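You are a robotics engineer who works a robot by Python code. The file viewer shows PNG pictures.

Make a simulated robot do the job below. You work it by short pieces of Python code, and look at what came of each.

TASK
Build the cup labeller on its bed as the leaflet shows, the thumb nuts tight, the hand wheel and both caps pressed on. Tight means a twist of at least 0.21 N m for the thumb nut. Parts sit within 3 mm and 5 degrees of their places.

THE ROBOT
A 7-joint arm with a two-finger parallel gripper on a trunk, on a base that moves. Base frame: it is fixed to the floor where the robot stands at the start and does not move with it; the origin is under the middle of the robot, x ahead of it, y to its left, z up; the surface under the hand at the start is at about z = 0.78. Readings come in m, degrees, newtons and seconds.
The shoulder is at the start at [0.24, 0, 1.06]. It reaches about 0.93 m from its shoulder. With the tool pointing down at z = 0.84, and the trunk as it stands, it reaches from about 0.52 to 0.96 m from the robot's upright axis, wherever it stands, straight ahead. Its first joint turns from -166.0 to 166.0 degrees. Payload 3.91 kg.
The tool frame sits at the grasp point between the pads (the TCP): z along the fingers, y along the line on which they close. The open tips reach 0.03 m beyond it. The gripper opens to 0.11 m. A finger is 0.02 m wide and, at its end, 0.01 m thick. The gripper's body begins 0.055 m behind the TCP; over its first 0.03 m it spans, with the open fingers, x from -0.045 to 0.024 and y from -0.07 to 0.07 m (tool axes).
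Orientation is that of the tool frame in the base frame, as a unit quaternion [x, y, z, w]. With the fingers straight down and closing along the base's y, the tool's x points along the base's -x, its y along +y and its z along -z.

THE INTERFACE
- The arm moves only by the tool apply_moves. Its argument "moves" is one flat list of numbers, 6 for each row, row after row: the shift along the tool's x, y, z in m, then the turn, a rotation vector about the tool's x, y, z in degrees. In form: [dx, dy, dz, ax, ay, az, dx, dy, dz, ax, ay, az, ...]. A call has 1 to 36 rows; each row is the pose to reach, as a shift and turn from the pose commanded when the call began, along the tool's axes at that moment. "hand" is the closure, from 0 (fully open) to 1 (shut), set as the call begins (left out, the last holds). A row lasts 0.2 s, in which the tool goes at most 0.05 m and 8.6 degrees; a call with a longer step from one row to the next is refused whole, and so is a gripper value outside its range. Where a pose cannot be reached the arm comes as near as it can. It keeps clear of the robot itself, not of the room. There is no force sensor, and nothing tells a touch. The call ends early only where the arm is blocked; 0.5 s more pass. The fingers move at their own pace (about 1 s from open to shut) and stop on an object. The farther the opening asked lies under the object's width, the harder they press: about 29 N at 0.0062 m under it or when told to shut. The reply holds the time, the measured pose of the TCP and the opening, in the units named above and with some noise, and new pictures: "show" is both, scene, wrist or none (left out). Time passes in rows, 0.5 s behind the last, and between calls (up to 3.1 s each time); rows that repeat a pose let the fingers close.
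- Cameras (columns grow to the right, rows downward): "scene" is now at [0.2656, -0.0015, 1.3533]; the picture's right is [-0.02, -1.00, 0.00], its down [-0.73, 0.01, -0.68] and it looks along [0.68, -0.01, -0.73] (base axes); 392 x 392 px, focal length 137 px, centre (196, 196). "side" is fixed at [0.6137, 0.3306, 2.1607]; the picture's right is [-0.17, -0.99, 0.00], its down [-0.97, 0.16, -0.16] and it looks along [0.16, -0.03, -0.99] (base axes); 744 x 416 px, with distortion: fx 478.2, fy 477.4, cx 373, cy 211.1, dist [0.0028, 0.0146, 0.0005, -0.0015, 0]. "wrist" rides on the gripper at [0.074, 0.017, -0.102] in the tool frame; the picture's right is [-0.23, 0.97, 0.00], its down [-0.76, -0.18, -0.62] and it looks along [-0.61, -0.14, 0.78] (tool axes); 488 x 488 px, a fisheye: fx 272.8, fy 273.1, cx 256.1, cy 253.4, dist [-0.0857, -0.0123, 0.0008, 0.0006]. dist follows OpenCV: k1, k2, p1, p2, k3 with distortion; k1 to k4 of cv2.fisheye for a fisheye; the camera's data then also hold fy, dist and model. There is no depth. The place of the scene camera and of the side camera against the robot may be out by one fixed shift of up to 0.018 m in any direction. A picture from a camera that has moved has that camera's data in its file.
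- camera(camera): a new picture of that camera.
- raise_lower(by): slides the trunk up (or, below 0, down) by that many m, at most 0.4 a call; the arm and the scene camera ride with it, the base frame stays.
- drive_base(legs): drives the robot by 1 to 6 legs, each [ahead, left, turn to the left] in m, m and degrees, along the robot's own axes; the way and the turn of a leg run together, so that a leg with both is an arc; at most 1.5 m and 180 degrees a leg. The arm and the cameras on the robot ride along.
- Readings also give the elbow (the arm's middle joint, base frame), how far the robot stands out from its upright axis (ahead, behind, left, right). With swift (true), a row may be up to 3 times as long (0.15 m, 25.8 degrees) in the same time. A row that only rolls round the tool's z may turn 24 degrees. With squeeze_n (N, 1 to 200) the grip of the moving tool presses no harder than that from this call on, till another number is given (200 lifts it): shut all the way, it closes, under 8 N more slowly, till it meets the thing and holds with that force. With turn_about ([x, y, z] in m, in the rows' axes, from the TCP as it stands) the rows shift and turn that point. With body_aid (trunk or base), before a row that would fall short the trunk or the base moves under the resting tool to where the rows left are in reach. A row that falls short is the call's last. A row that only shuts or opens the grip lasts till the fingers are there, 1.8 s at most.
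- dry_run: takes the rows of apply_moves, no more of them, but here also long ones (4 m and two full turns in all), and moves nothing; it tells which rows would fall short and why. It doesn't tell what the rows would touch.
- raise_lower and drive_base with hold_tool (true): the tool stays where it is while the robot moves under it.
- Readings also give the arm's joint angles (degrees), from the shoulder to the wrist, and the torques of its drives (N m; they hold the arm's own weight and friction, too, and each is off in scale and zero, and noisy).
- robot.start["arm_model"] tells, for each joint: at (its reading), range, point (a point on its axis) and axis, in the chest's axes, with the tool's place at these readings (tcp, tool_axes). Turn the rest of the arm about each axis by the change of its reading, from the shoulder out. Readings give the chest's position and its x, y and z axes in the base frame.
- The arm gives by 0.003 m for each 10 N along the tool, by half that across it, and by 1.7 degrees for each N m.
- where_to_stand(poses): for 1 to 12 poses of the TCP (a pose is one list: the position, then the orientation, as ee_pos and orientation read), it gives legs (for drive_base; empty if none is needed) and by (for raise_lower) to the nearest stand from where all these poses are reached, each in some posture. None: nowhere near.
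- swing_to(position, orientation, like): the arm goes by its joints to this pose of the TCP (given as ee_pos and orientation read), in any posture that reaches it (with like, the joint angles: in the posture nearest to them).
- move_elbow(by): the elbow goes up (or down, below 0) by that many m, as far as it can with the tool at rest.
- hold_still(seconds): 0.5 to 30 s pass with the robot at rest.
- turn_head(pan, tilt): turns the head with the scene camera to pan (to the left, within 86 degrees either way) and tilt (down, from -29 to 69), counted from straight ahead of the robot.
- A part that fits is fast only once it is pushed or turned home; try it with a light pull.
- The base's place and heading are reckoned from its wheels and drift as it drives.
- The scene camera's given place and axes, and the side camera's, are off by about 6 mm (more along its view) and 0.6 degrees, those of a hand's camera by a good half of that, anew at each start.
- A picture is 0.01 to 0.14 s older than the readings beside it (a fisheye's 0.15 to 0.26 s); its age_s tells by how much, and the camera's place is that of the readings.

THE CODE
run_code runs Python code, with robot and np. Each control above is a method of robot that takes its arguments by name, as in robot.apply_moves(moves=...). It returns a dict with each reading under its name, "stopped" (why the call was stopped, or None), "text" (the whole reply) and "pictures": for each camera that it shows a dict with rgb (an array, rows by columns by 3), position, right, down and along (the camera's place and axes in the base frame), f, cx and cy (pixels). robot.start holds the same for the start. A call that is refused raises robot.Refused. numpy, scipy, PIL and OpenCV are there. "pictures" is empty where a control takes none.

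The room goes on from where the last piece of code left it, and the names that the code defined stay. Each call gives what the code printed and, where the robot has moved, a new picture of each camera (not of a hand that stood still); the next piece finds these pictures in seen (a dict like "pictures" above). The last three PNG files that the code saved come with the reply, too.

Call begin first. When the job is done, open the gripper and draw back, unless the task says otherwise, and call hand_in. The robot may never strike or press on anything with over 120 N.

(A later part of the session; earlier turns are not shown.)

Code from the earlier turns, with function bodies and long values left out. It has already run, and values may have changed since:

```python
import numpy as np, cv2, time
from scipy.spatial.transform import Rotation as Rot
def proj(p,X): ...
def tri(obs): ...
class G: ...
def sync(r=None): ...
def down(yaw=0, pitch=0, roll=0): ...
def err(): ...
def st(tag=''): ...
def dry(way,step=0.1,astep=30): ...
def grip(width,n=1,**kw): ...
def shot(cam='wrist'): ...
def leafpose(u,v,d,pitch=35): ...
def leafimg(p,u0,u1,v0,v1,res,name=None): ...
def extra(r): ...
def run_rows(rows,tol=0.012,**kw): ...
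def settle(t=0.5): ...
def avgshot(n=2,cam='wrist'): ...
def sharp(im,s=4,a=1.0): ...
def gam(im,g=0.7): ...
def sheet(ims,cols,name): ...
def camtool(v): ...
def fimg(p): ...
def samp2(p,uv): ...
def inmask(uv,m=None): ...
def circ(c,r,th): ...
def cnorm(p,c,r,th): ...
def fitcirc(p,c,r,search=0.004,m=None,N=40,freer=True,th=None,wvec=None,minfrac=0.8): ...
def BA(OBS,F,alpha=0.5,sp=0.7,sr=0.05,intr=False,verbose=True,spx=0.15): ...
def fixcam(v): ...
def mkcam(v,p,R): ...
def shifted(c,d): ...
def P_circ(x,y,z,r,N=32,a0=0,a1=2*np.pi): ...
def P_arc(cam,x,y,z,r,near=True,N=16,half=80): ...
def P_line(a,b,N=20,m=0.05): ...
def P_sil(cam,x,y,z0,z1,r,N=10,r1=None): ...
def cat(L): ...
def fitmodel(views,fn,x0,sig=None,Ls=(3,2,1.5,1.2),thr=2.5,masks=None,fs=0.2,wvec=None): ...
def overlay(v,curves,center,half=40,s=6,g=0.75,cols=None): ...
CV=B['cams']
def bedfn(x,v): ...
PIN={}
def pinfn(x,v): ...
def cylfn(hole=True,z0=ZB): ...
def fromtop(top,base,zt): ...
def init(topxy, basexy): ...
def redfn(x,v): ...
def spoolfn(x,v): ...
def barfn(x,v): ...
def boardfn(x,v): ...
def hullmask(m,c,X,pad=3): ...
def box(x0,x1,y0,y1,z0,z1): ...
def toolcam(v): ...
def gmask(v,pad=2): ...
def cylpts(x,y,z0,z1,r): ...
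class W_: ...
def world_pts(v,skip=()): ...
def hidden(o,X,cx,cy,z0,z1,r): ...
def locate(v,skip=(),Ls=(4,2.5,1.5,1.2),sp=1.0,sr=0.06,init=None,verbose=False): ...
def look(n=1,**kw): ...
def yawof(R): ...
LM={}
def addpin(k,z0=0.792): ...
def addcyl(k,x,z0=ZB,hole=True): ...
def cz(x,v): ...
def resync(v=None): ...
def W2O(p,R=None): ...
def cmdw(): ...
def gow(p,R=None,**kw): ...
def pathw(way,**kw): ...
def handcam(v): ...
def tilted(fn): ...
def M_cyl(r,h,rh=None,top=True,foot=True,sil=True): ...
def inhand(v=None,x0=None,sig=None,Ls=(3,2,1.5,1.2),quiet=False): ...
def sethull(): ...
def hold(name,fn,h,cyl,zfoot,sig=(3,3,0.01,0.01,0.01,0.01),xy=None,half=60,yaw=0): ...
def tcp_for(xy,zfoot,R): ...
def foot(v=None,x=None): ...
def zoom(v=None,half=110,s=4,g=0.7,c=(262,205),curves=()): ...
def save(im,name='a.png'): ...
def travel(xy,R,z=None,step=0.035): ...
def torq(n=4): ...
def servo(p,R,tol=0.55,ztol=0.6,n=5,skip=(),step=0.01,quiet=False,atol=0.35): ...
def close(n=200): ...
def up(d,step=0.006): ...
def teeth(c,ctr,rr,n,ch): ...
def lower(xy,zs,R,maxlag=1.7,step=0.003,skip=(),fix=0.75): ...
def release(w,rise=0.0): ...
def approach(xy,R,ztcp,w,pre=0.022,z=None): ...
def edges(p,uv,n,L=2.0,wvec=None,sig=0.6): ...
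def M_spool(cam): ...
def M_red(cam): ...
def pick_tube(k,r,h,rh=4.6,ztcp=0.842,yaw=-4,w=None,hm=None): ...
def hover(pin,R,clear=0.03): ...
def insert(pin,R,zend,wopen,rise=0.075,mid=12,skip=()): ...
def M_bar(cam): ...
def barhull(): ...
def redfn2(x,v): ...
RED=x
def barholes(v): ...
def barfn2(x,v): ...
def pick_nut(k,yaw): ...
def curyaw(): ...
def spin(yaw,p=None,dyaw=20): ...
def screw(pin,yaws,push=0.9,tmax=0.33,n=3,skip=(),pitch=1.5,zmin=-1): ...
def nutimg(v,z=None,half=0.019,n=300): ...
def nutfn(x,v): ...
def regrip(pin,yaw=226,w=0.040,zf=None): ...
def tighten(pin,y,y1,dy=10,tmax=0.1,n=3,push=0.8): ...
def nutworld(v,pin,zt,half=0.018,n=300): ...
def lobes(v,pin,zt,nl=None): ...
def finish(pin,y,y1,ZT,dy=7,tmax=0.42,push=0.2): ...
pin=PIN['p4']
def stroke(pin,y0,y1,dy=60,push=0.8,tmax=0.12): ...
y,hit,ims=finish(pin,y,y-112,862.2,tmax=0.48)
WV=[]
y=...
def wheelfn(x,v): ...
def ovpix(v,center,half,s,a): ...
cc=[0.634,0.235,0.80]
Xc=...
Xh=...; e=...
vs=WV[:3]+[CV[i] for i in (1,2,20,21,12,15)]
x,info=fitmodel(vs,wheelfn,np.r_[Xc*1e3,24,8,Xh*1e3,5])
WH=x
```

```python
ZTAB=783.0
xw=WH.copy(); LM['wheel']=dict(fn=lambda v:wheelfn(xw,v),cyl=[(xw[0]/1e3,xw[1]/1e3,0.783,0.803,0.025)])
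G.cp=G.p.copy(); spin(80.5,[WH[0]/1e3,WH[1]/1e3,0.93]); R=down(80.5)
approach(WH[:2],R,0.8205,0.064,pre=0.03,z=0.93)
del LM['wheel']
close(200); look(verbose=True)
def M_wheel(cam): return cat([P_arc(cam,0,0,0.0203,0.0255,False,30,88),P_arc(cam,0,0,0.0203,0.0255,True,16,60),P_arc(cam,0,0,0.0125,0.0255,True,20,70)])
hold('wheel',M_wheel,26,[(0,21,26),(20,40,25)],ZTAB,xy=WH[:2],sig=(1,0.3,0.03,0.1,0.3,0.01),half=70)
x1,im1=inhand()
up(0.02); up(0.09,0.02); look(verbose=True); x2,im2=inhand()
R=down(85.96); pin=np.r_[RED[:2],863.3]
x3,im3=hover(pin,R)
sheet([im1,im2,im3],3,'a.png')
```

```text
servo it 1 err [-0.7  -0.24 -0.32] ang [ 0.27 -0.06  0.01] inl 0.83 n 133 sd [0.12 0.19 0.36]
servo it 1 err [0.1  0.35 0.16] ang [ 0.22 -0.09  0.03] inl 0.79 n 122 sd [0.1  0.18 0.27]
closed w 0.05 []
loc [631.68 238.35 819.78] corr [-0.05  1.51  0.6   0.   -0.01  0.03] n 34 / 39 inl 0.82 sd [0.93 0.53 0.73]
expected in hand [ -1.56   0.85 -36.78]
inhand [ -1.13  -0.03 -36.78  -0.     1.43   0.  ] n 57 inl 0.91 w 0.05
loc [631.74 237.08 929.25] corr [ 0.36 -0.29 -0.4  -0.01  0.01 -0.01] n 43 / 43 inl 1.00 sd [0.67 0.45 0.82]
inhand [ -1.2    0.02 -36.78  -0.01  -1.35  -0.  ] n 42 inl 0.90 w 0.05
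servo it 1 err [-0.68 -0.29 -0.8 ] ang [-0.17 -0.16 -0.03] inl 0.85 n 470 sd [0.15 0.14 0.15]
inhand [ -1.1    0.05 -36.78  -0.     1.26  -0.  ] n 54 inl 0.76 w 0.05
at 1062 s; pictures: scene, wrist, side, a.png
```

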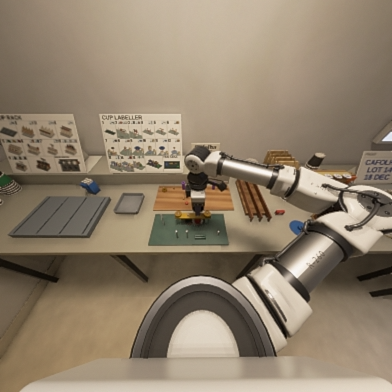

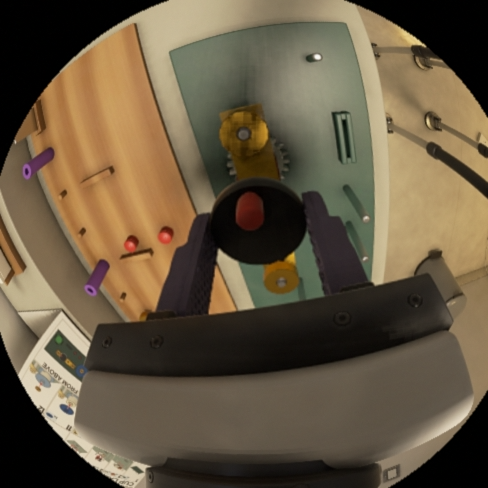

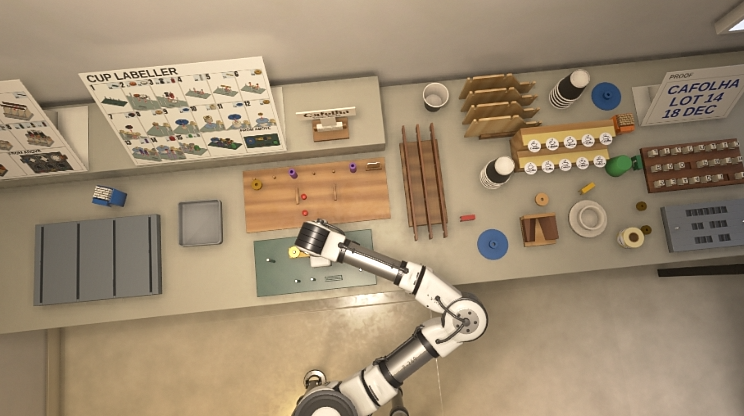

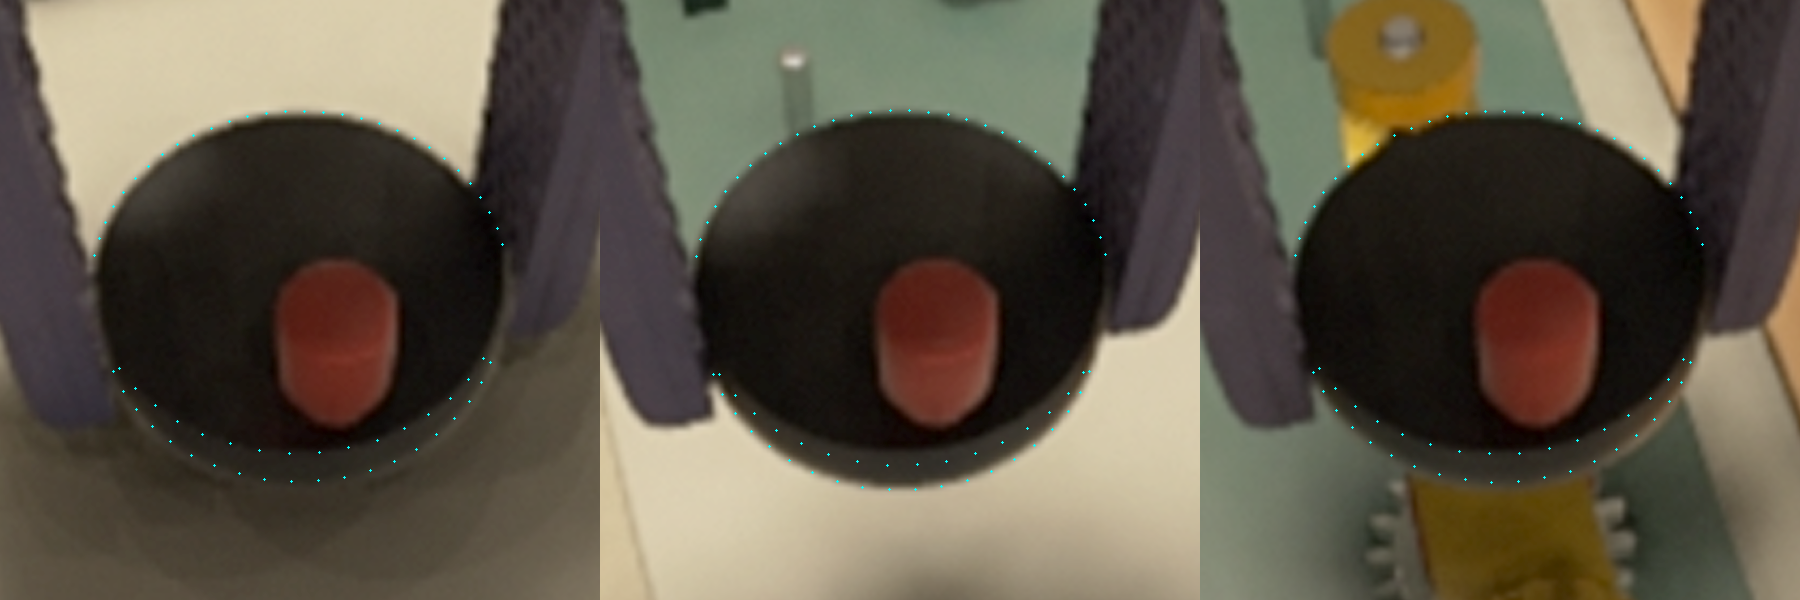

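```python
def wf(x,v):
    cam=v['position']; cx,cy,r,r2=np.array(x)/1e3; z=(-37.66+20.2)/1e3
    return cat([P_arc(cam,cx,cy,z,r,False,30,88),P_arc(cam,cx,cy,z,r,True,20,60)])
x,info=fitmodel([handcam(G.v)],wf,[-0.3,0,25.3,25],sig=(2,2,2,2)); print(x.round(2),info['inl'])
G.held['x']=np.array([(x[0]-0.35)/2,0,-37.66,0,0,0]); G.held['sig']=np.array((1,0.3,1,0.1,0.3,0.01)); sethull()
pin[:2]=(RED[:2]+PIN['p3'][:2])/2+[0,-0.1]
t=tcp_for(pin[:2],pin[2]+3,R); servo(t,R,step=0.006); ref=G.v
ok=lower(pin[:2],[863.3,861.5,859.5,857.5,855.5,853.5,851.5,850,848.5],R,maxlag=1.6)
print(foot()); x,im=inhand()
sheet([zoom(ref,half=75,s=4,c=(258,222)),zoom(half=75,s=4,c=(258,222))],2,'a.png')
```

```text
[-0.07 -0.11 25.46 25.  ] 0.7948717948717948
servo it 0 err [-0.06 -0.08 -0.15] ang [-0.07 -0.06  0.  ] inl 0.86 n 443 sd [0.13 0.13 0.14]
foot z 863.3 err [-0.18  0.26 -0.66] ang [ 0.05 -0.1   0.03] w 0.05 tq [ 1.44 12.55  7.6  -1.55 -0.18 -0.66 -0.06] inl 0.83
foot z 861.5 err [-0.15  0.31 -0.76] ang [-0.04 -0.06 -0.01] w 0.05 tq [ 0.52 13.15  8.23 -1.28 -0.05 -0.3  -0.07] inl 0.84
foot z 859.5 err [-0.82  0.46 -0.6 ] ang [ 0.01 -0.07  0.03] w 0.05 tq [ 1.76 13.    7.6  -1.55 -0.1  -0.58 -0.09] inl 0.85
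foot z 857.5 err [ 0.16  0.31 -0.72] ang [-0.12  0.01 -0.02] w 0.05 tq [ 0.25 12.8   8.23 -1.23 -0.13 -0.14 -0.04] inl 0.84
foot z 855.5 err [ 0.12  0.35 -0.87] ang [-0.13 -0.01 -0.01] w 0.05 tq [ 0.41 12.8   8.18 -1.   -0.1  -0.07 -0.05] inl 0.84
foot z 853.5 err [ 0.07  0.45 -1.02] ang [-0.14 -0.02 -0.02] w 0.05 tq [ 0.59 12.46  8.   -1.48 -0.01 -0.01 -0.06] inl 0.84
foot z 851.5 err [-0.19  0.98  1.12] ang [-0.04  0.05 -0.04] w 0.05 tq [ 1.1  12.59  5.77 -0.67 -0.36 -0.23 -0.03] inl 0.83
foot z 850.0 err [0.09 0.53 2.67] ang [0.15 0.15 0.04] w 0.05 tq [ 1.89 12.55  5.36 -2.13 -0.89 -0.6  -0.08] inl 0.82
LAG
[724.6525 446.0551 852.6719]
inhand [ -0.35  -0.04 -37.52  -0.     0.08   0.  ] n 53 inl 0.87 w 0.05
at 1071 s; pictures: scene, wrist, side, a.png
```

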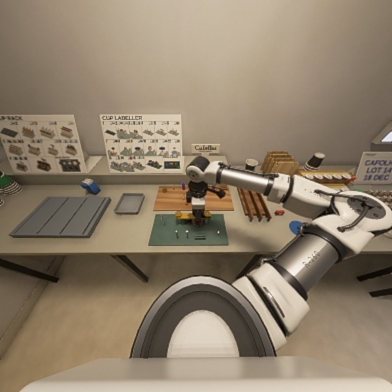

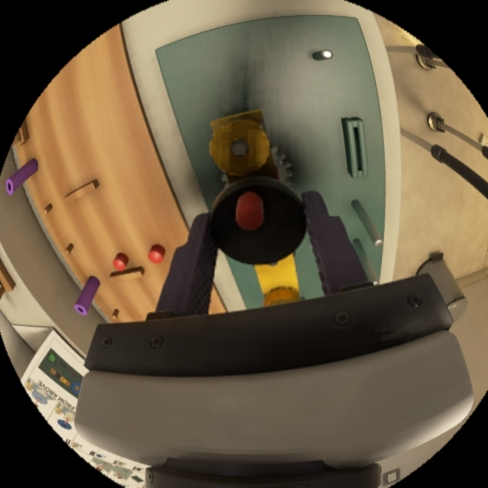

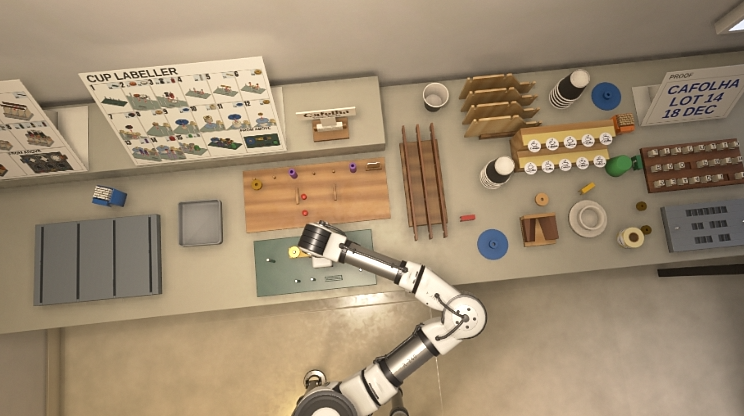

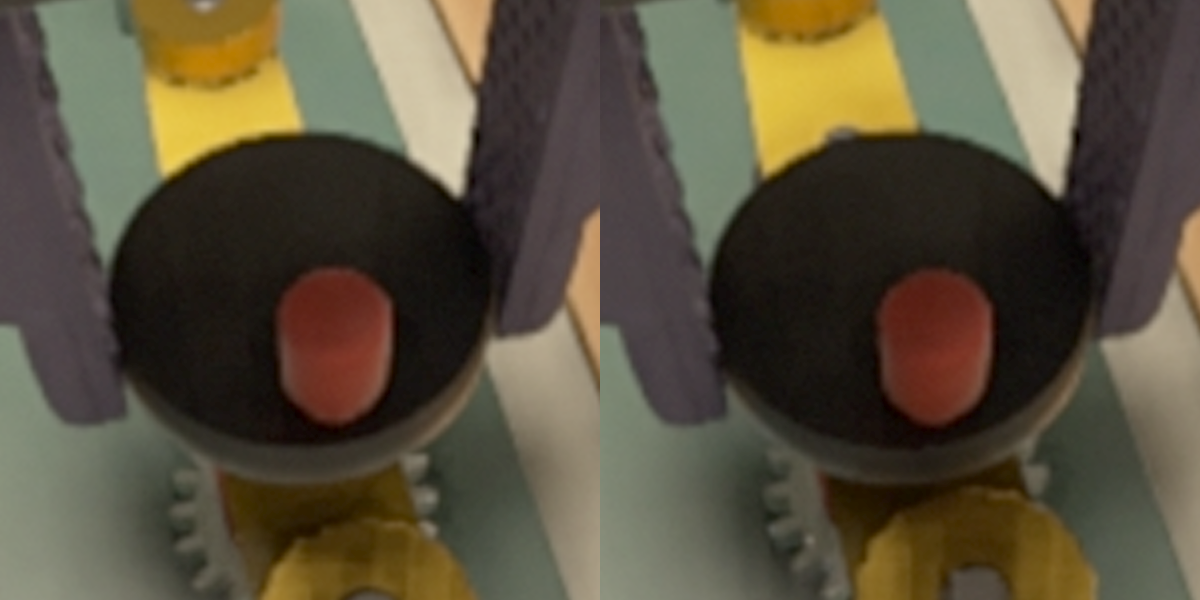

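```python
def press(pin,R,zs,maxlag=9):
    for z in zs:
        t=tcp_for(pin[:2],z,R); gow(t,R,step=0.002,tol=0.02); v=look(); e=(v['tcp']-t)*1e3
        x,im=inhand(quiet=True)
        print('cmd %.1f'%z,'foot %.2f'%foot()[2],'lag',e.round(2),'inhand',x[:3].round(2),x[4].round(1),'tq',np.array(G.r['joint torques']),'w',G.w,'inl %.2f'%v['fit']['inl'])
        if e[2]>maxlag: break
    return im
im=press(pin,R,[848.5,847,845.5,844,842.5])
sheet([im,zoom(half=75,s=4,c=(258,222))],2,'a.png')
```

```text
cmd 848.5 foot 852.65 lag [0.14 0.51 4.15] inhand [ -0.28  -0.06 -37.58] 0.1 tq [ 1.89 11.73  4.19 -2.45 -0.99 -0.63 -0.04] w 0.05 inl 0.85
cmd 847.0 foot 852.73 lag [-0.12  0.54  5.73] inhand [ -0.49  -0.1  -37.35] 0.4 tq [ 1.77 11.32  2.54 -1.2  -0.66 -0.8  -0.11] w 0.05 inl 0.84
cmd 845.5 foot 852.72 lag [0.15 0.49 7.22] inhand [ -0.35  -0.08 -37.48] 0.1 tq [ 2.17 10.54  1.73 -1.75 -0.91 -0.66 -0.08] w 0.05 inl 0.85
cmd 844.0 foot 852.63 lag [-0.26  0.49  8.63] inhand [ -0.37  -0.06 -37.49] 0.2 tq [ 1.74  9.32 -0.33 -0.67 -0.52 -0.75 -0.06] w 0.05 inl 0.81
cmd 842.5 foot 852.61 lag [-0.29  0.54 10.11] inhand [ -0.68  -0.04 -37.15] 0.6 tq [ 2.19  9.17 -0.63 -0.45 -0.56 -0.69 -0.06] w 0.05 inl 0.83
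at 1076 s; pictures: scene, wrist, side, a.png
```

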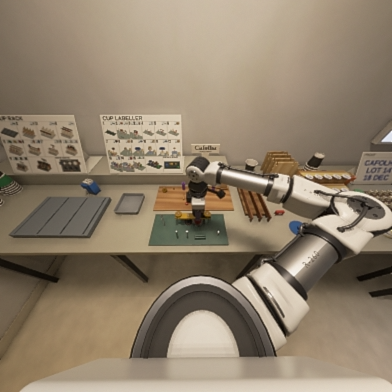

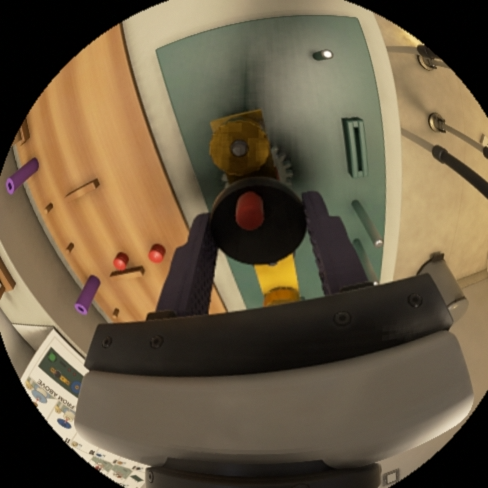

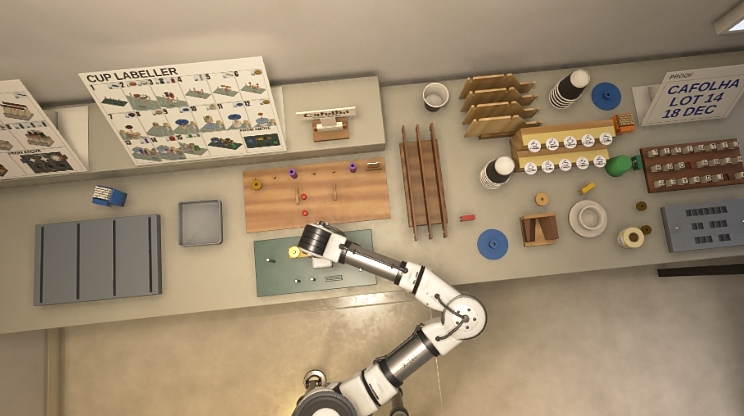

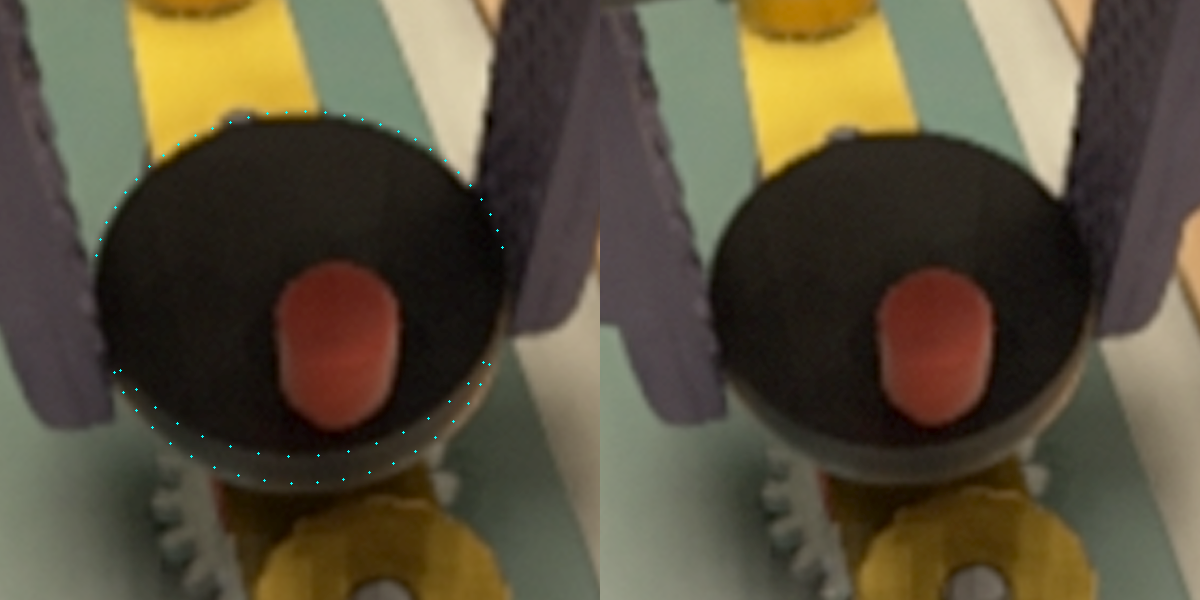

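```python
im=press(pin,R,[848,852.5,854,855.5,857])
sheet([im,zoom(half=75,s=4,c=(258,222))],2,'a.png')
```

```text
cmd 848.0 foot 852.64 lag [-0.1   0.8   4.64] inhand [ -0.62  -0.07 -37.22] 0.5 tq [ 1.09 10.72  3.27 -1.03 -0.41 -0.38 -0.1 ] w 0.05 inl 0.83
cmd 852.5 foot 852.82 lag [0.27 0.44 0.32] inhand [ -0.34  -0.07 -37.45] 0.1 tq [ 2.19 12.65  7.54 -2.41 -0.93 -0.74 -0.08] w 0.05 inl 0.82
cmd 854.0 foot 852.86 lag [-0.13  0.61 -1.14] inhand [ -0.47  -0.07 -37.27] 0.1 tq [ 1.45 13.56  8.09 -1.79 -0.38 -0.64 -0.03] w 0.05 inl 0.81
cmd 855.5 foot 853.32 lag [ 0.27  0.49 -2.18] inhand [ -0.51  -0.07 -37.19] 0.0 tq [ 1.18 13.79  9.35 -2.11 -0.6  -0.43 -0.08] w 0.05 inl 0.83
cmd 857.0 foot 853.35 lag [ 0.06  0.47 -3.65] inhand [ -0.42  -0.05 -37.32] 0.0 tq [ 1.47 14.31 10.41 -1.54 -0.35 -0.64 -0.03] w 0.05 inl 0.82
at 1081 s; pictures: scene, wrist, side, a.png
```

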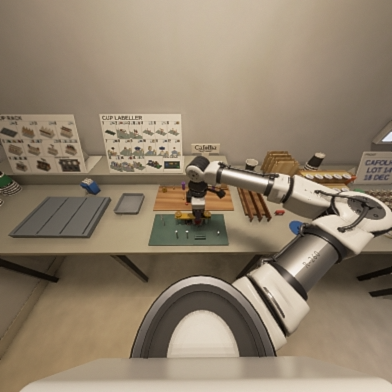

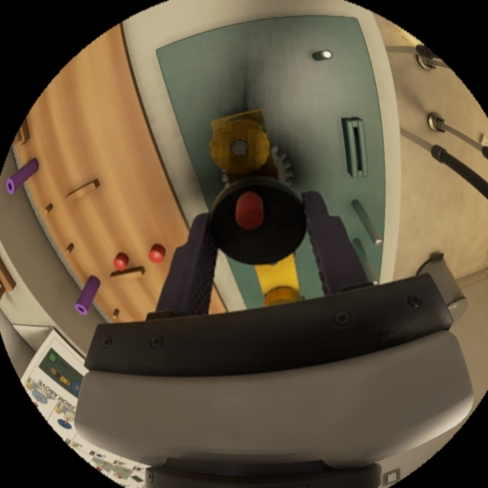

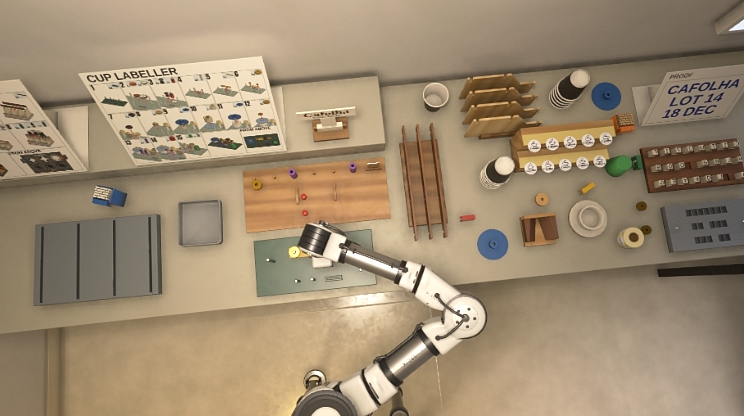

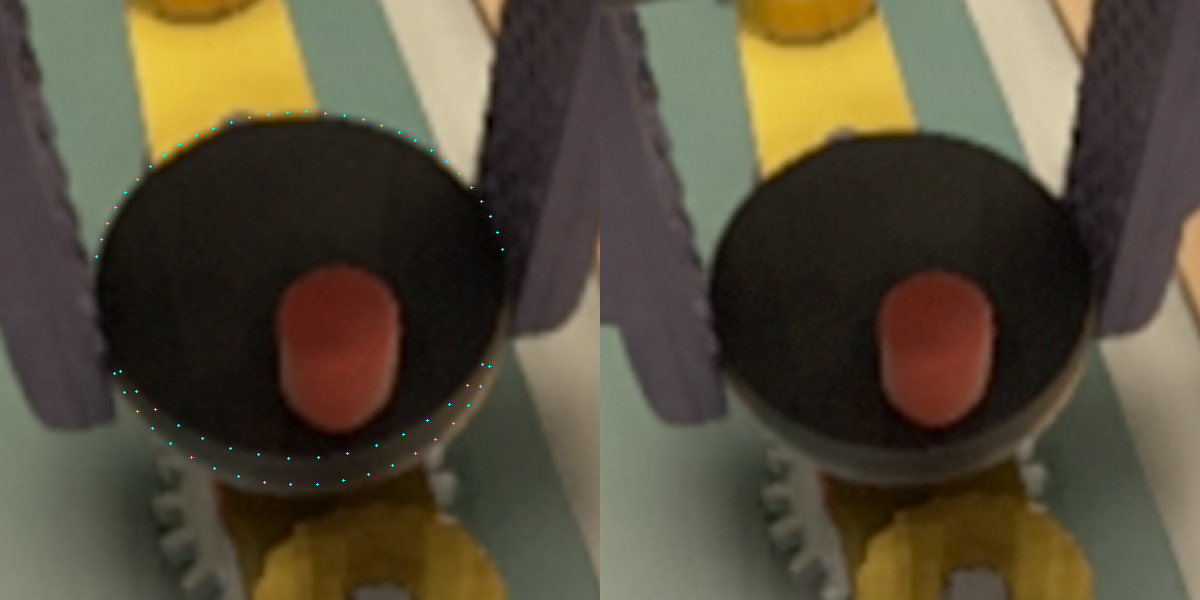

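```python
im=press(pin,R,[853.5,851.8])
release(0.062); up(0.06,0.01); vs=[look(verbose=True)]; resync()
spin(-4,[0.74,0.46,0.96]); vs.append(look(verbose=True))
spin(-4,[0.66,0.46,0.96]); vs.append(look(verbose=True))
x,info=fitmodel(vs,wheelfn,np.r_[pin[:2],873,25.5,7.7,pin[0]-1.3,pin[1]-18,891.6,5.9],sig=(3,3,3,0.1,0.2,3,3,3,0.1)); print(x.round(2),info['inl'],'handle dir',np.degrees(np.arctan2(x[6]-x[1],x[5]-x[0])))
WH2=x
LM['wheel2']=dict(cyl=[(x[0]/1e3,x[1]/1e3,0.85,0.874,0.026),(x[5]/1e3,x[6]/1e3,0.87,0.893,0.006)])
sheet([overlay(v,[wheelfn(x,v)],np.r_[x[:2],865]/1e3,half=80,s=3.6,g=0.6) for v in vs],3,'a.png')
```

```text
cmd 853.5 foot 853.15 lag [-0.09  0.24 -0.35] inhand [ -0.48  -0.05 -37.22] 0.0 tq [ 0.88 12.99  7.56 -1.7  -0.31 -0.57 -0.02] w 0.05 inl 0.82
cmd 851.8 foot 852.93 lag [0.21 0.43 1.13] inhand [ -0.58  -0.02 -37.05] 0.0 tq [ 1.46 13.02  6.46 -1.9  -0.72 -0.44 -0.1 ] w 0.05 inl 0.81
loc [725.13 445.9  949.35] corr [-0.12  0.05  0.02  0.01  0.   -0.02] n 510 / 540 inl 0.87 sd [0.16 0.17 0.17]
loc [740.41 458.68 958.7 ] corr [ 0.43  0.49 -0.29 -0.03  0.02 -0.01] n 488 / 530 inl 0.86 sd [0.16 0.2  0.14]
loc [659.05 459.29 958.1 ] corr [ 0.32  0.38 -0.52  0.02 -0.01  0.04] n 292 / 327 inl 0.87 sd [0.2  0.21 0.22]
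[724.57 445.67 874.39  25.47   8.97 723.53 427.7  892.82   5.89] 0.6547085201793722 handle dir -93.32889971198917
at 1091 s; pictures: scene, wrist, side, a.png
```

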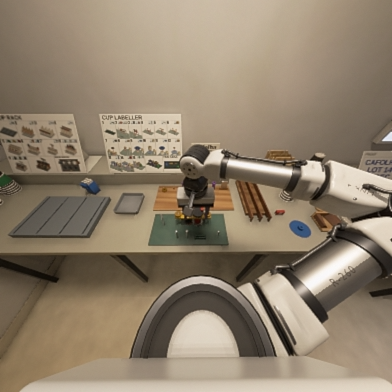

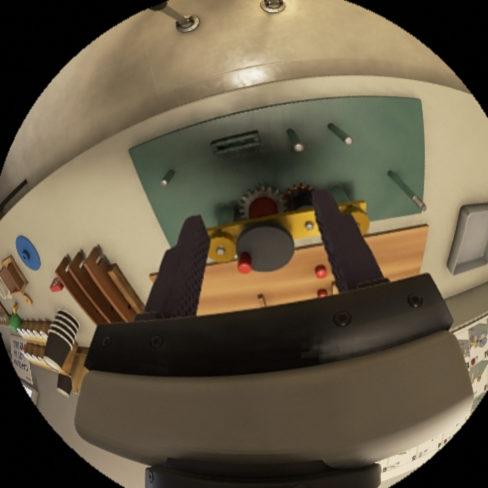

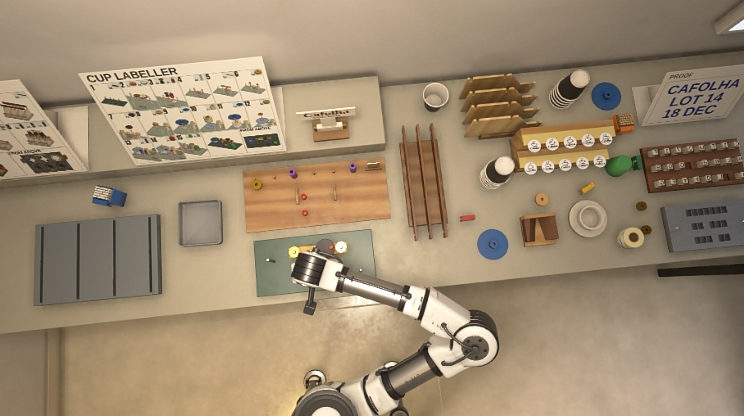

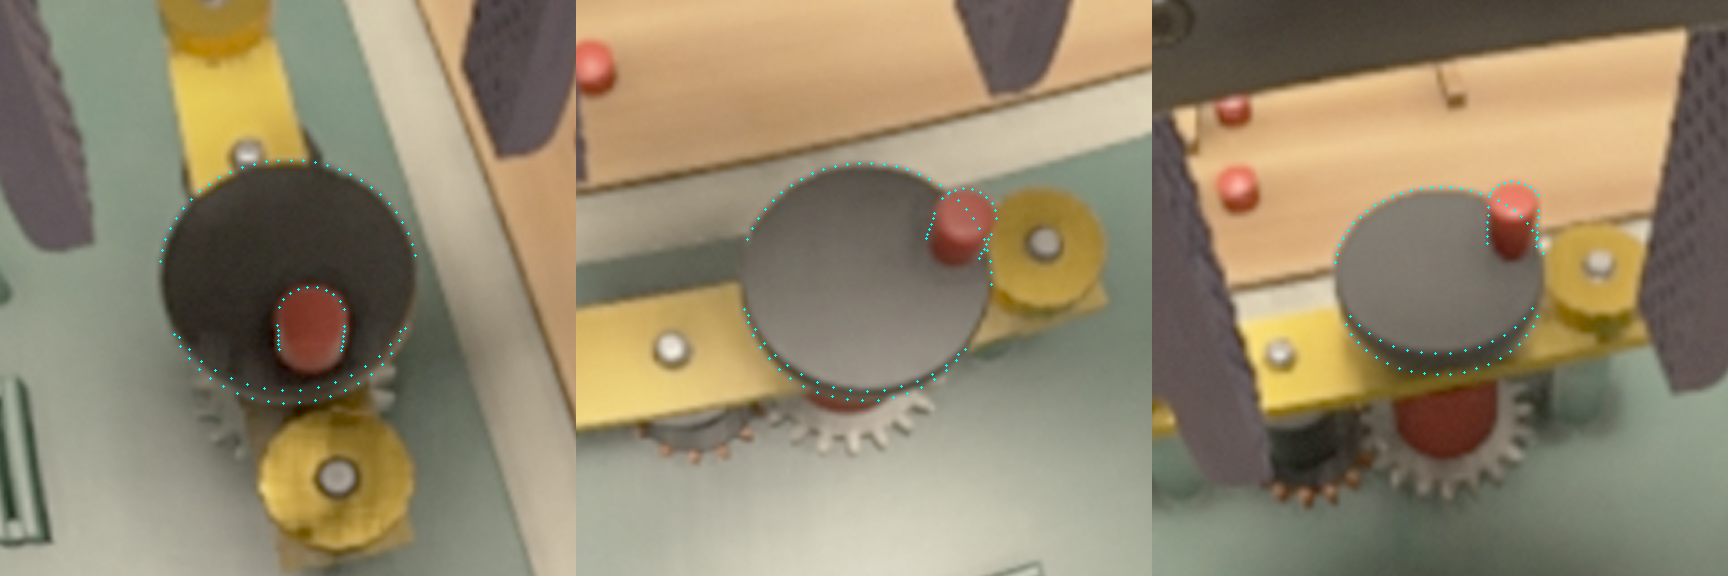

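```python
R=down(85.96); c=np.array([WH2[0]+0.15,WH2[1]+2.0])/1e3
spin(85.96,[c[0],c[1],0.96]); grip(0.0)
servo([c[0],c[1],0.930],R,step=0.01,tol=0.7,ztol=1)
servo([c[0],c[1],0.908],R,step=0.006,tol=0.7,ztol=0.7)
im0=zoom(half=75,s=4,c=(258,215))
for z in (905,903,900,897,894,891,888):
    try: gow([c[0],c[1],z/1e3],R,step=0.002,tol=0.025)
    except RuntimeError: break
    v=look(); print('cmd',z,'tcp',(v['tcp']*1e3).round(2),'lag %.1f'%(v['tcp'][2]*1e3-z),'tq',np.array(G.r['joint torques']),'inl %.2f'%v['fit']['inl'])
im1=zoom(half=75,s=4,c=(258,215))
gow([c[0],c[1],0.903],R,step=0.004,tol=0.025); gow([c[0],c[1],0.95],R,step=0.01)
sheet([im0,im1],2,'a.png')
```

```text
servo it 0 err [-0.68 -0.58  0.32] ang [-0.03  0.14  0.1 ] inl 0.86 n 494 sd [0.14 0.15 0.15]
servo it 1 err [-0.12 -0.15 -0.43] ang [-0.01  0.22  0.11] inl 0.84 n 456 sd [0.13 0.13 0.14]
cmd 905 tcp [724.49 447.61 905.32] lag 0.3 tq [ 0.38 12.64  7.47 -0.77  0.04 -0.12 -0.07] inl 0.84
cmd 903 tcp [724.41 447.61 905.29] lag 2.3 tq [ 0.1  11.75  5.59 -0.45  0.02  0.   -0.06] inl 0.84
cmd 900 tcp [724.15 447.75 905.18] lag 5.2 tq [-0.25 10.45  2.94  0.    0.12  0.1  -0.07] inl 0.83
cmd 897 tcp [724.19 447.33 905.27] lag 8.3 tq [ 0.86  9.13  0.73 -0.16 -0.22 -0.37 -0.04] inl 0.83
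cmd 894 tcp [724.24 447.61 905.27] lag 11.3 tq [ 0.31  8.59 -0.41  0.13  0.06  0.02 -0.06] inl 0.83
cmd 891 tcp [724.1  447.59 905.29] lag 14.3 tq [ 0.48  7.2  -3.88  0.25 -0.03  0.02 -0.08] inl 0.86
cmd 888 tcp [723.96 447.68 905.17] lag 17.2 tq [-0.24  6.21 -6.56  0.89  0.03  0.07 -0.05] inl 0.83
at 1110 s; pictures: scene, wrist, side, a.png
```

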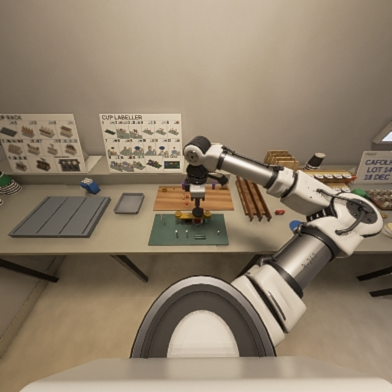

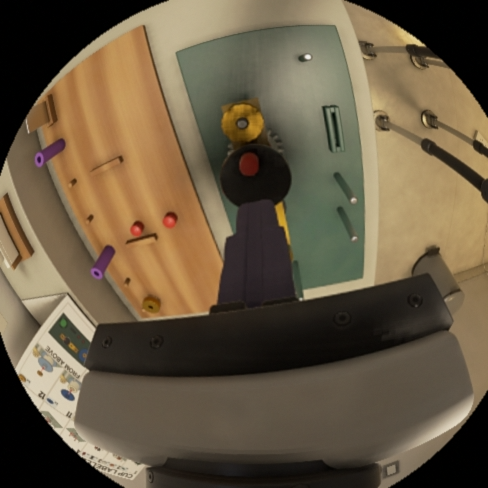

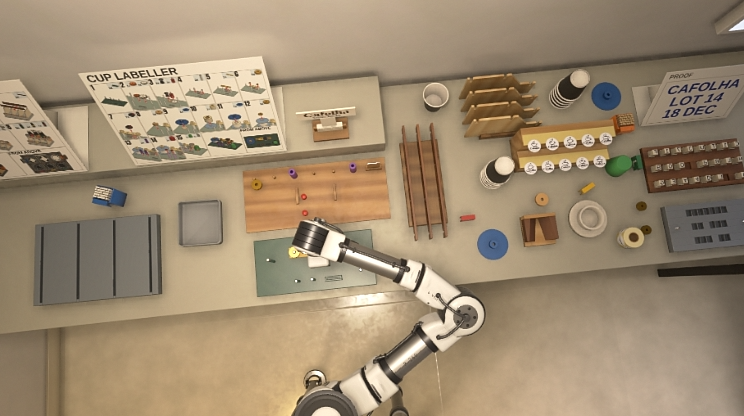

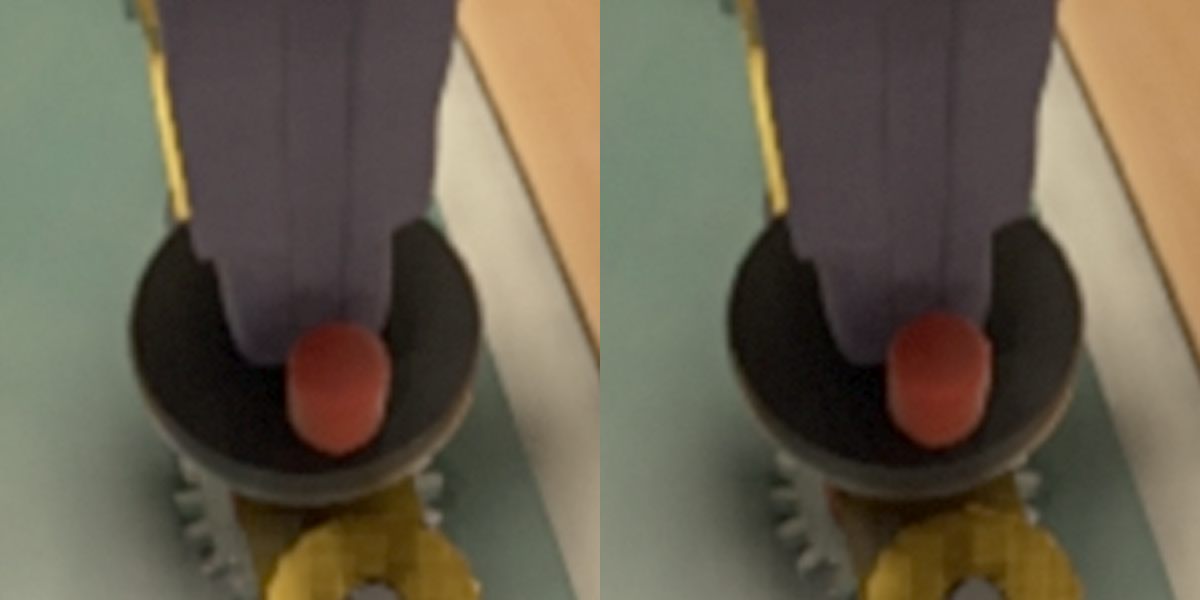

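```python
spin(-4,[0.70,0.47,1.03]); grip(0.09)
r=robot.drive_base(legs=[[0.02,-0.41,0]]); print(r['text']); sync()
def reloc(xy=(0.73,0.47),z=1.0,yaw=-4):
    """after a drive: find the odometry's offset from the bed and board"""
    spin(yaw,[xy[0],xy[1],z]); v=avgshot(1)
    best=None
    for dx in (-8,0,8):
        for dy in (-8,0,8):
            q=locate(v,Ls=(8,6,4,2.5,1.5),sp=30,sr=2,init=[dx,dy,0,0,0,0]); sc=q['fit']['inl']*q['fit']['n']
            if best is None or sc>best[0]: best=(sc,q)
    q=locate(v,Ls=(2,1.5,1.2),sp=30,sr=2,init=best[1]['fit']['x'],verbose=True)
    p,R=camtool(v); p=0.5*(p+v['ee'])
    dyaw=(q['R']*R.inv()).as_rotvec()[2]; G.OR=Rot.from_rotvec([0,0,dyaw]); G.Op=q['tcp']-G.OR.apply(p); G.Op[2]=0
    G.v=q; resync(); print('odometry yaw off %.2f'%np.degrees(dyaw),'shift at tool',((q['tcp']-p)*1e3).round(1)); return q
q=reloc(); look(verbose=True)
save(overlay(G.v,[G.v['fit']['X']],(256,170),half=220,s=2))
```

```text
t: 1117.5
ee_pos: [0.6884, 0.0431, 1.0284]
orientation: [0.041, 0.999, -0.001, 0.001]
width: 0.09
joint angles: [66.2, 110.8, -69.0, 125.8, 118.8, -93.6, 64.6]
joint torques: [0.51, 11.43, 7.29, -3.52, -0.03, -0.07, -0.06]
elbow: [0.4844, -0.2528, 1.1917]
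trunk travel left (down, up): [-0.569, 0.113]
robot x, y, heading: [0.1009, 0.0718, -4.3]
stands out: [0.635, 0.34, 0.34, 0.359]
chest position: [0.2422, 0.0585, 1.0536]
chest axes: [[0.9971, -0.0767, -0.0002], [0.0767, 0.9971, -0.0003], [0.0002, 0.0003, 1.0]]
head pan, tilt: [-0.1, 47.0]
loc [ 728.45  478.22 1000.23] corr [-3.19  9.19 -0.64 -0.01  0.03  0.25] n 434 / 472 inl 0.85 sd [0.23 0.3  0.18]
odometry yaw off 0.25 shift at tool [-3.2  9.2 -0.6]
loc [ 728.45  478.07 1000.34] corr [ 0.09 -0.16 -0.58  0.    0.03 -0.01] n 432 / 472 inl 0.87 sd [0.23 0.28 0.18]
at 1122 s; pictures: scene, wrist, side, a.png
```

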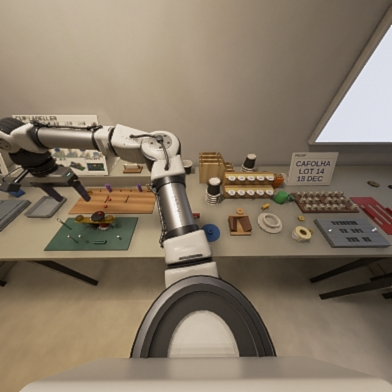

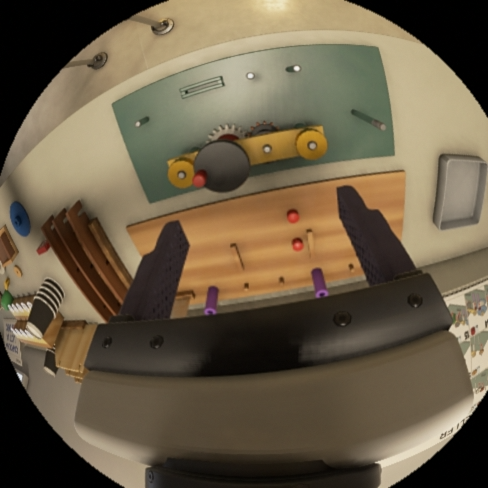

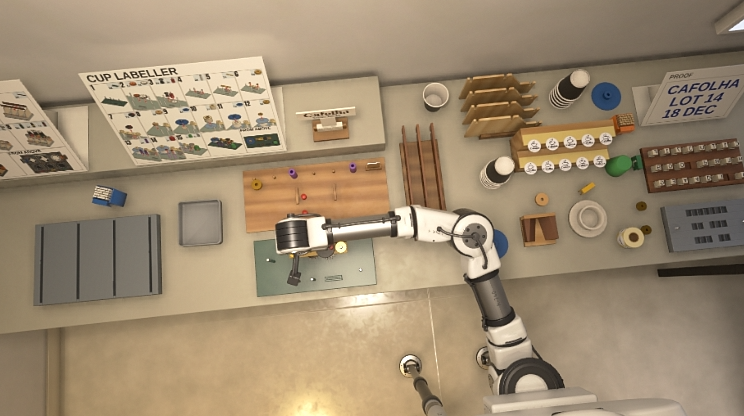

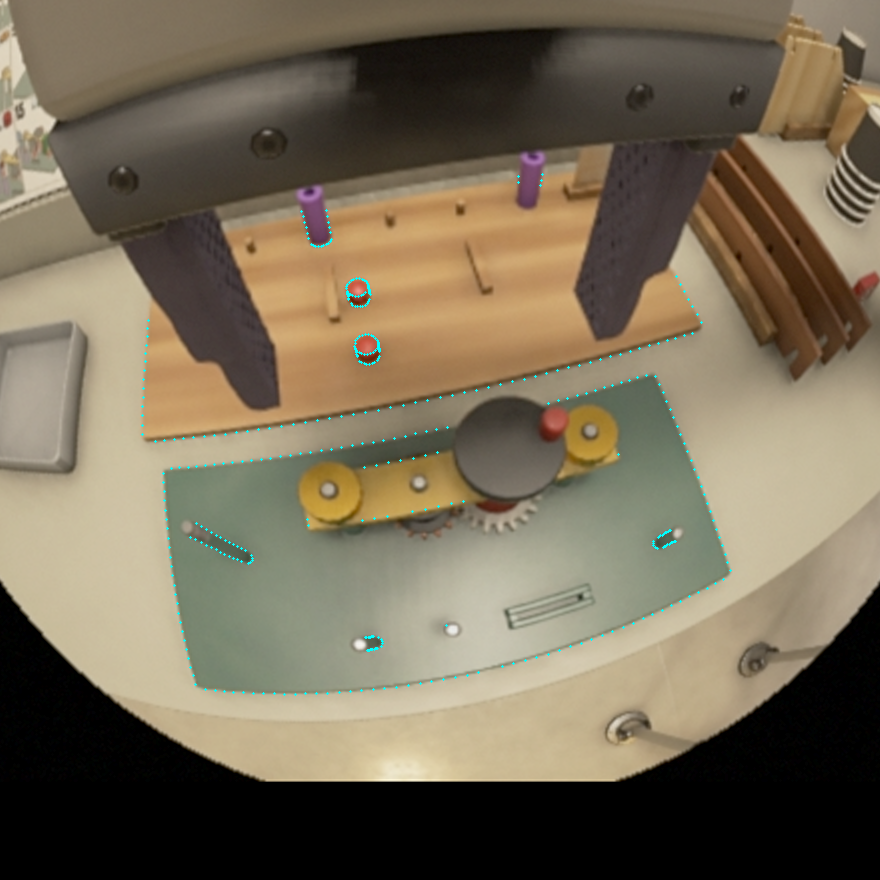

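```python
lib12 = r'''
def rawcam(v):
    p,R=camtool(v); p=0.5*(p+v['ee'])
    c=mkcam(v,G.OR.apply(p)+G.Op,G.OR*R); c['mask']=gmask(v); c['fit']=dict(inl=1.0,n=0,tot=0,sd=np.ones(6),x=np.zeros(6),X=np.zeros((0,3))); return c
def look(n=1,**kw):
    v=avgshot(n); verbose=kw.get('verbose')
    try:
        q=locate(v,**kw)
        if q['fit']['n']<12: raise ValueError
    except ValueError:
        q=rawcam(v)
        if verbose: print('no landmarks; reading',(q['tcp']*1e3).round(1))
    if np.abs(q['fit']['x'][:3]).max()>2.3: print('WARNING large correction',q['fit']['x'].round(1))
    G.v=q; return q
'''
open('lib12.py','w').write(lib12); exec(lib12)
RV=[]
for (x,y,z) in [(0.72,0.0,1.0),(0.78,-0.18,1.0),(0.68,-0.20,0.98),(0.68,-0.40,0.98),(0.80,-0.40,1.02)]:
    spin(-4,[x,y,z]); RV.append(rawcam(avgshot(2))); print(G.r['elbow'],G.q)
sheet([zoom(v,half=200,s=1.5,c=(256,190),g=0.8)[:500] for v in RV],3,'a.png')
```

```text
[0.4805, -0.2708, 1.1424] [ 67.5 102.6 -72.3 121.2 110.3 -98.3  56.4]
[0.4433, -0.2885, 1.1372] [  74.6  102.   -78.1   98.2  103.7 -100.    25.8]
[0.3396, -0.3057, 1.1184] [ 91.4  99.5 -75.1 114.7 104.8 -99.6  25.4]
[0.3452, -0.3074, 1.1129] [  90.8   97.4  -79.2   82.9   95.9 -101.7   -6.9]
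[0.4788, -0.2745, 1.1373] [  68.3  102.4  -81.5   54.5   95.1 -104.1  -12.6]
at 1135 s; pictures: scene, wrist, side, a.png
```

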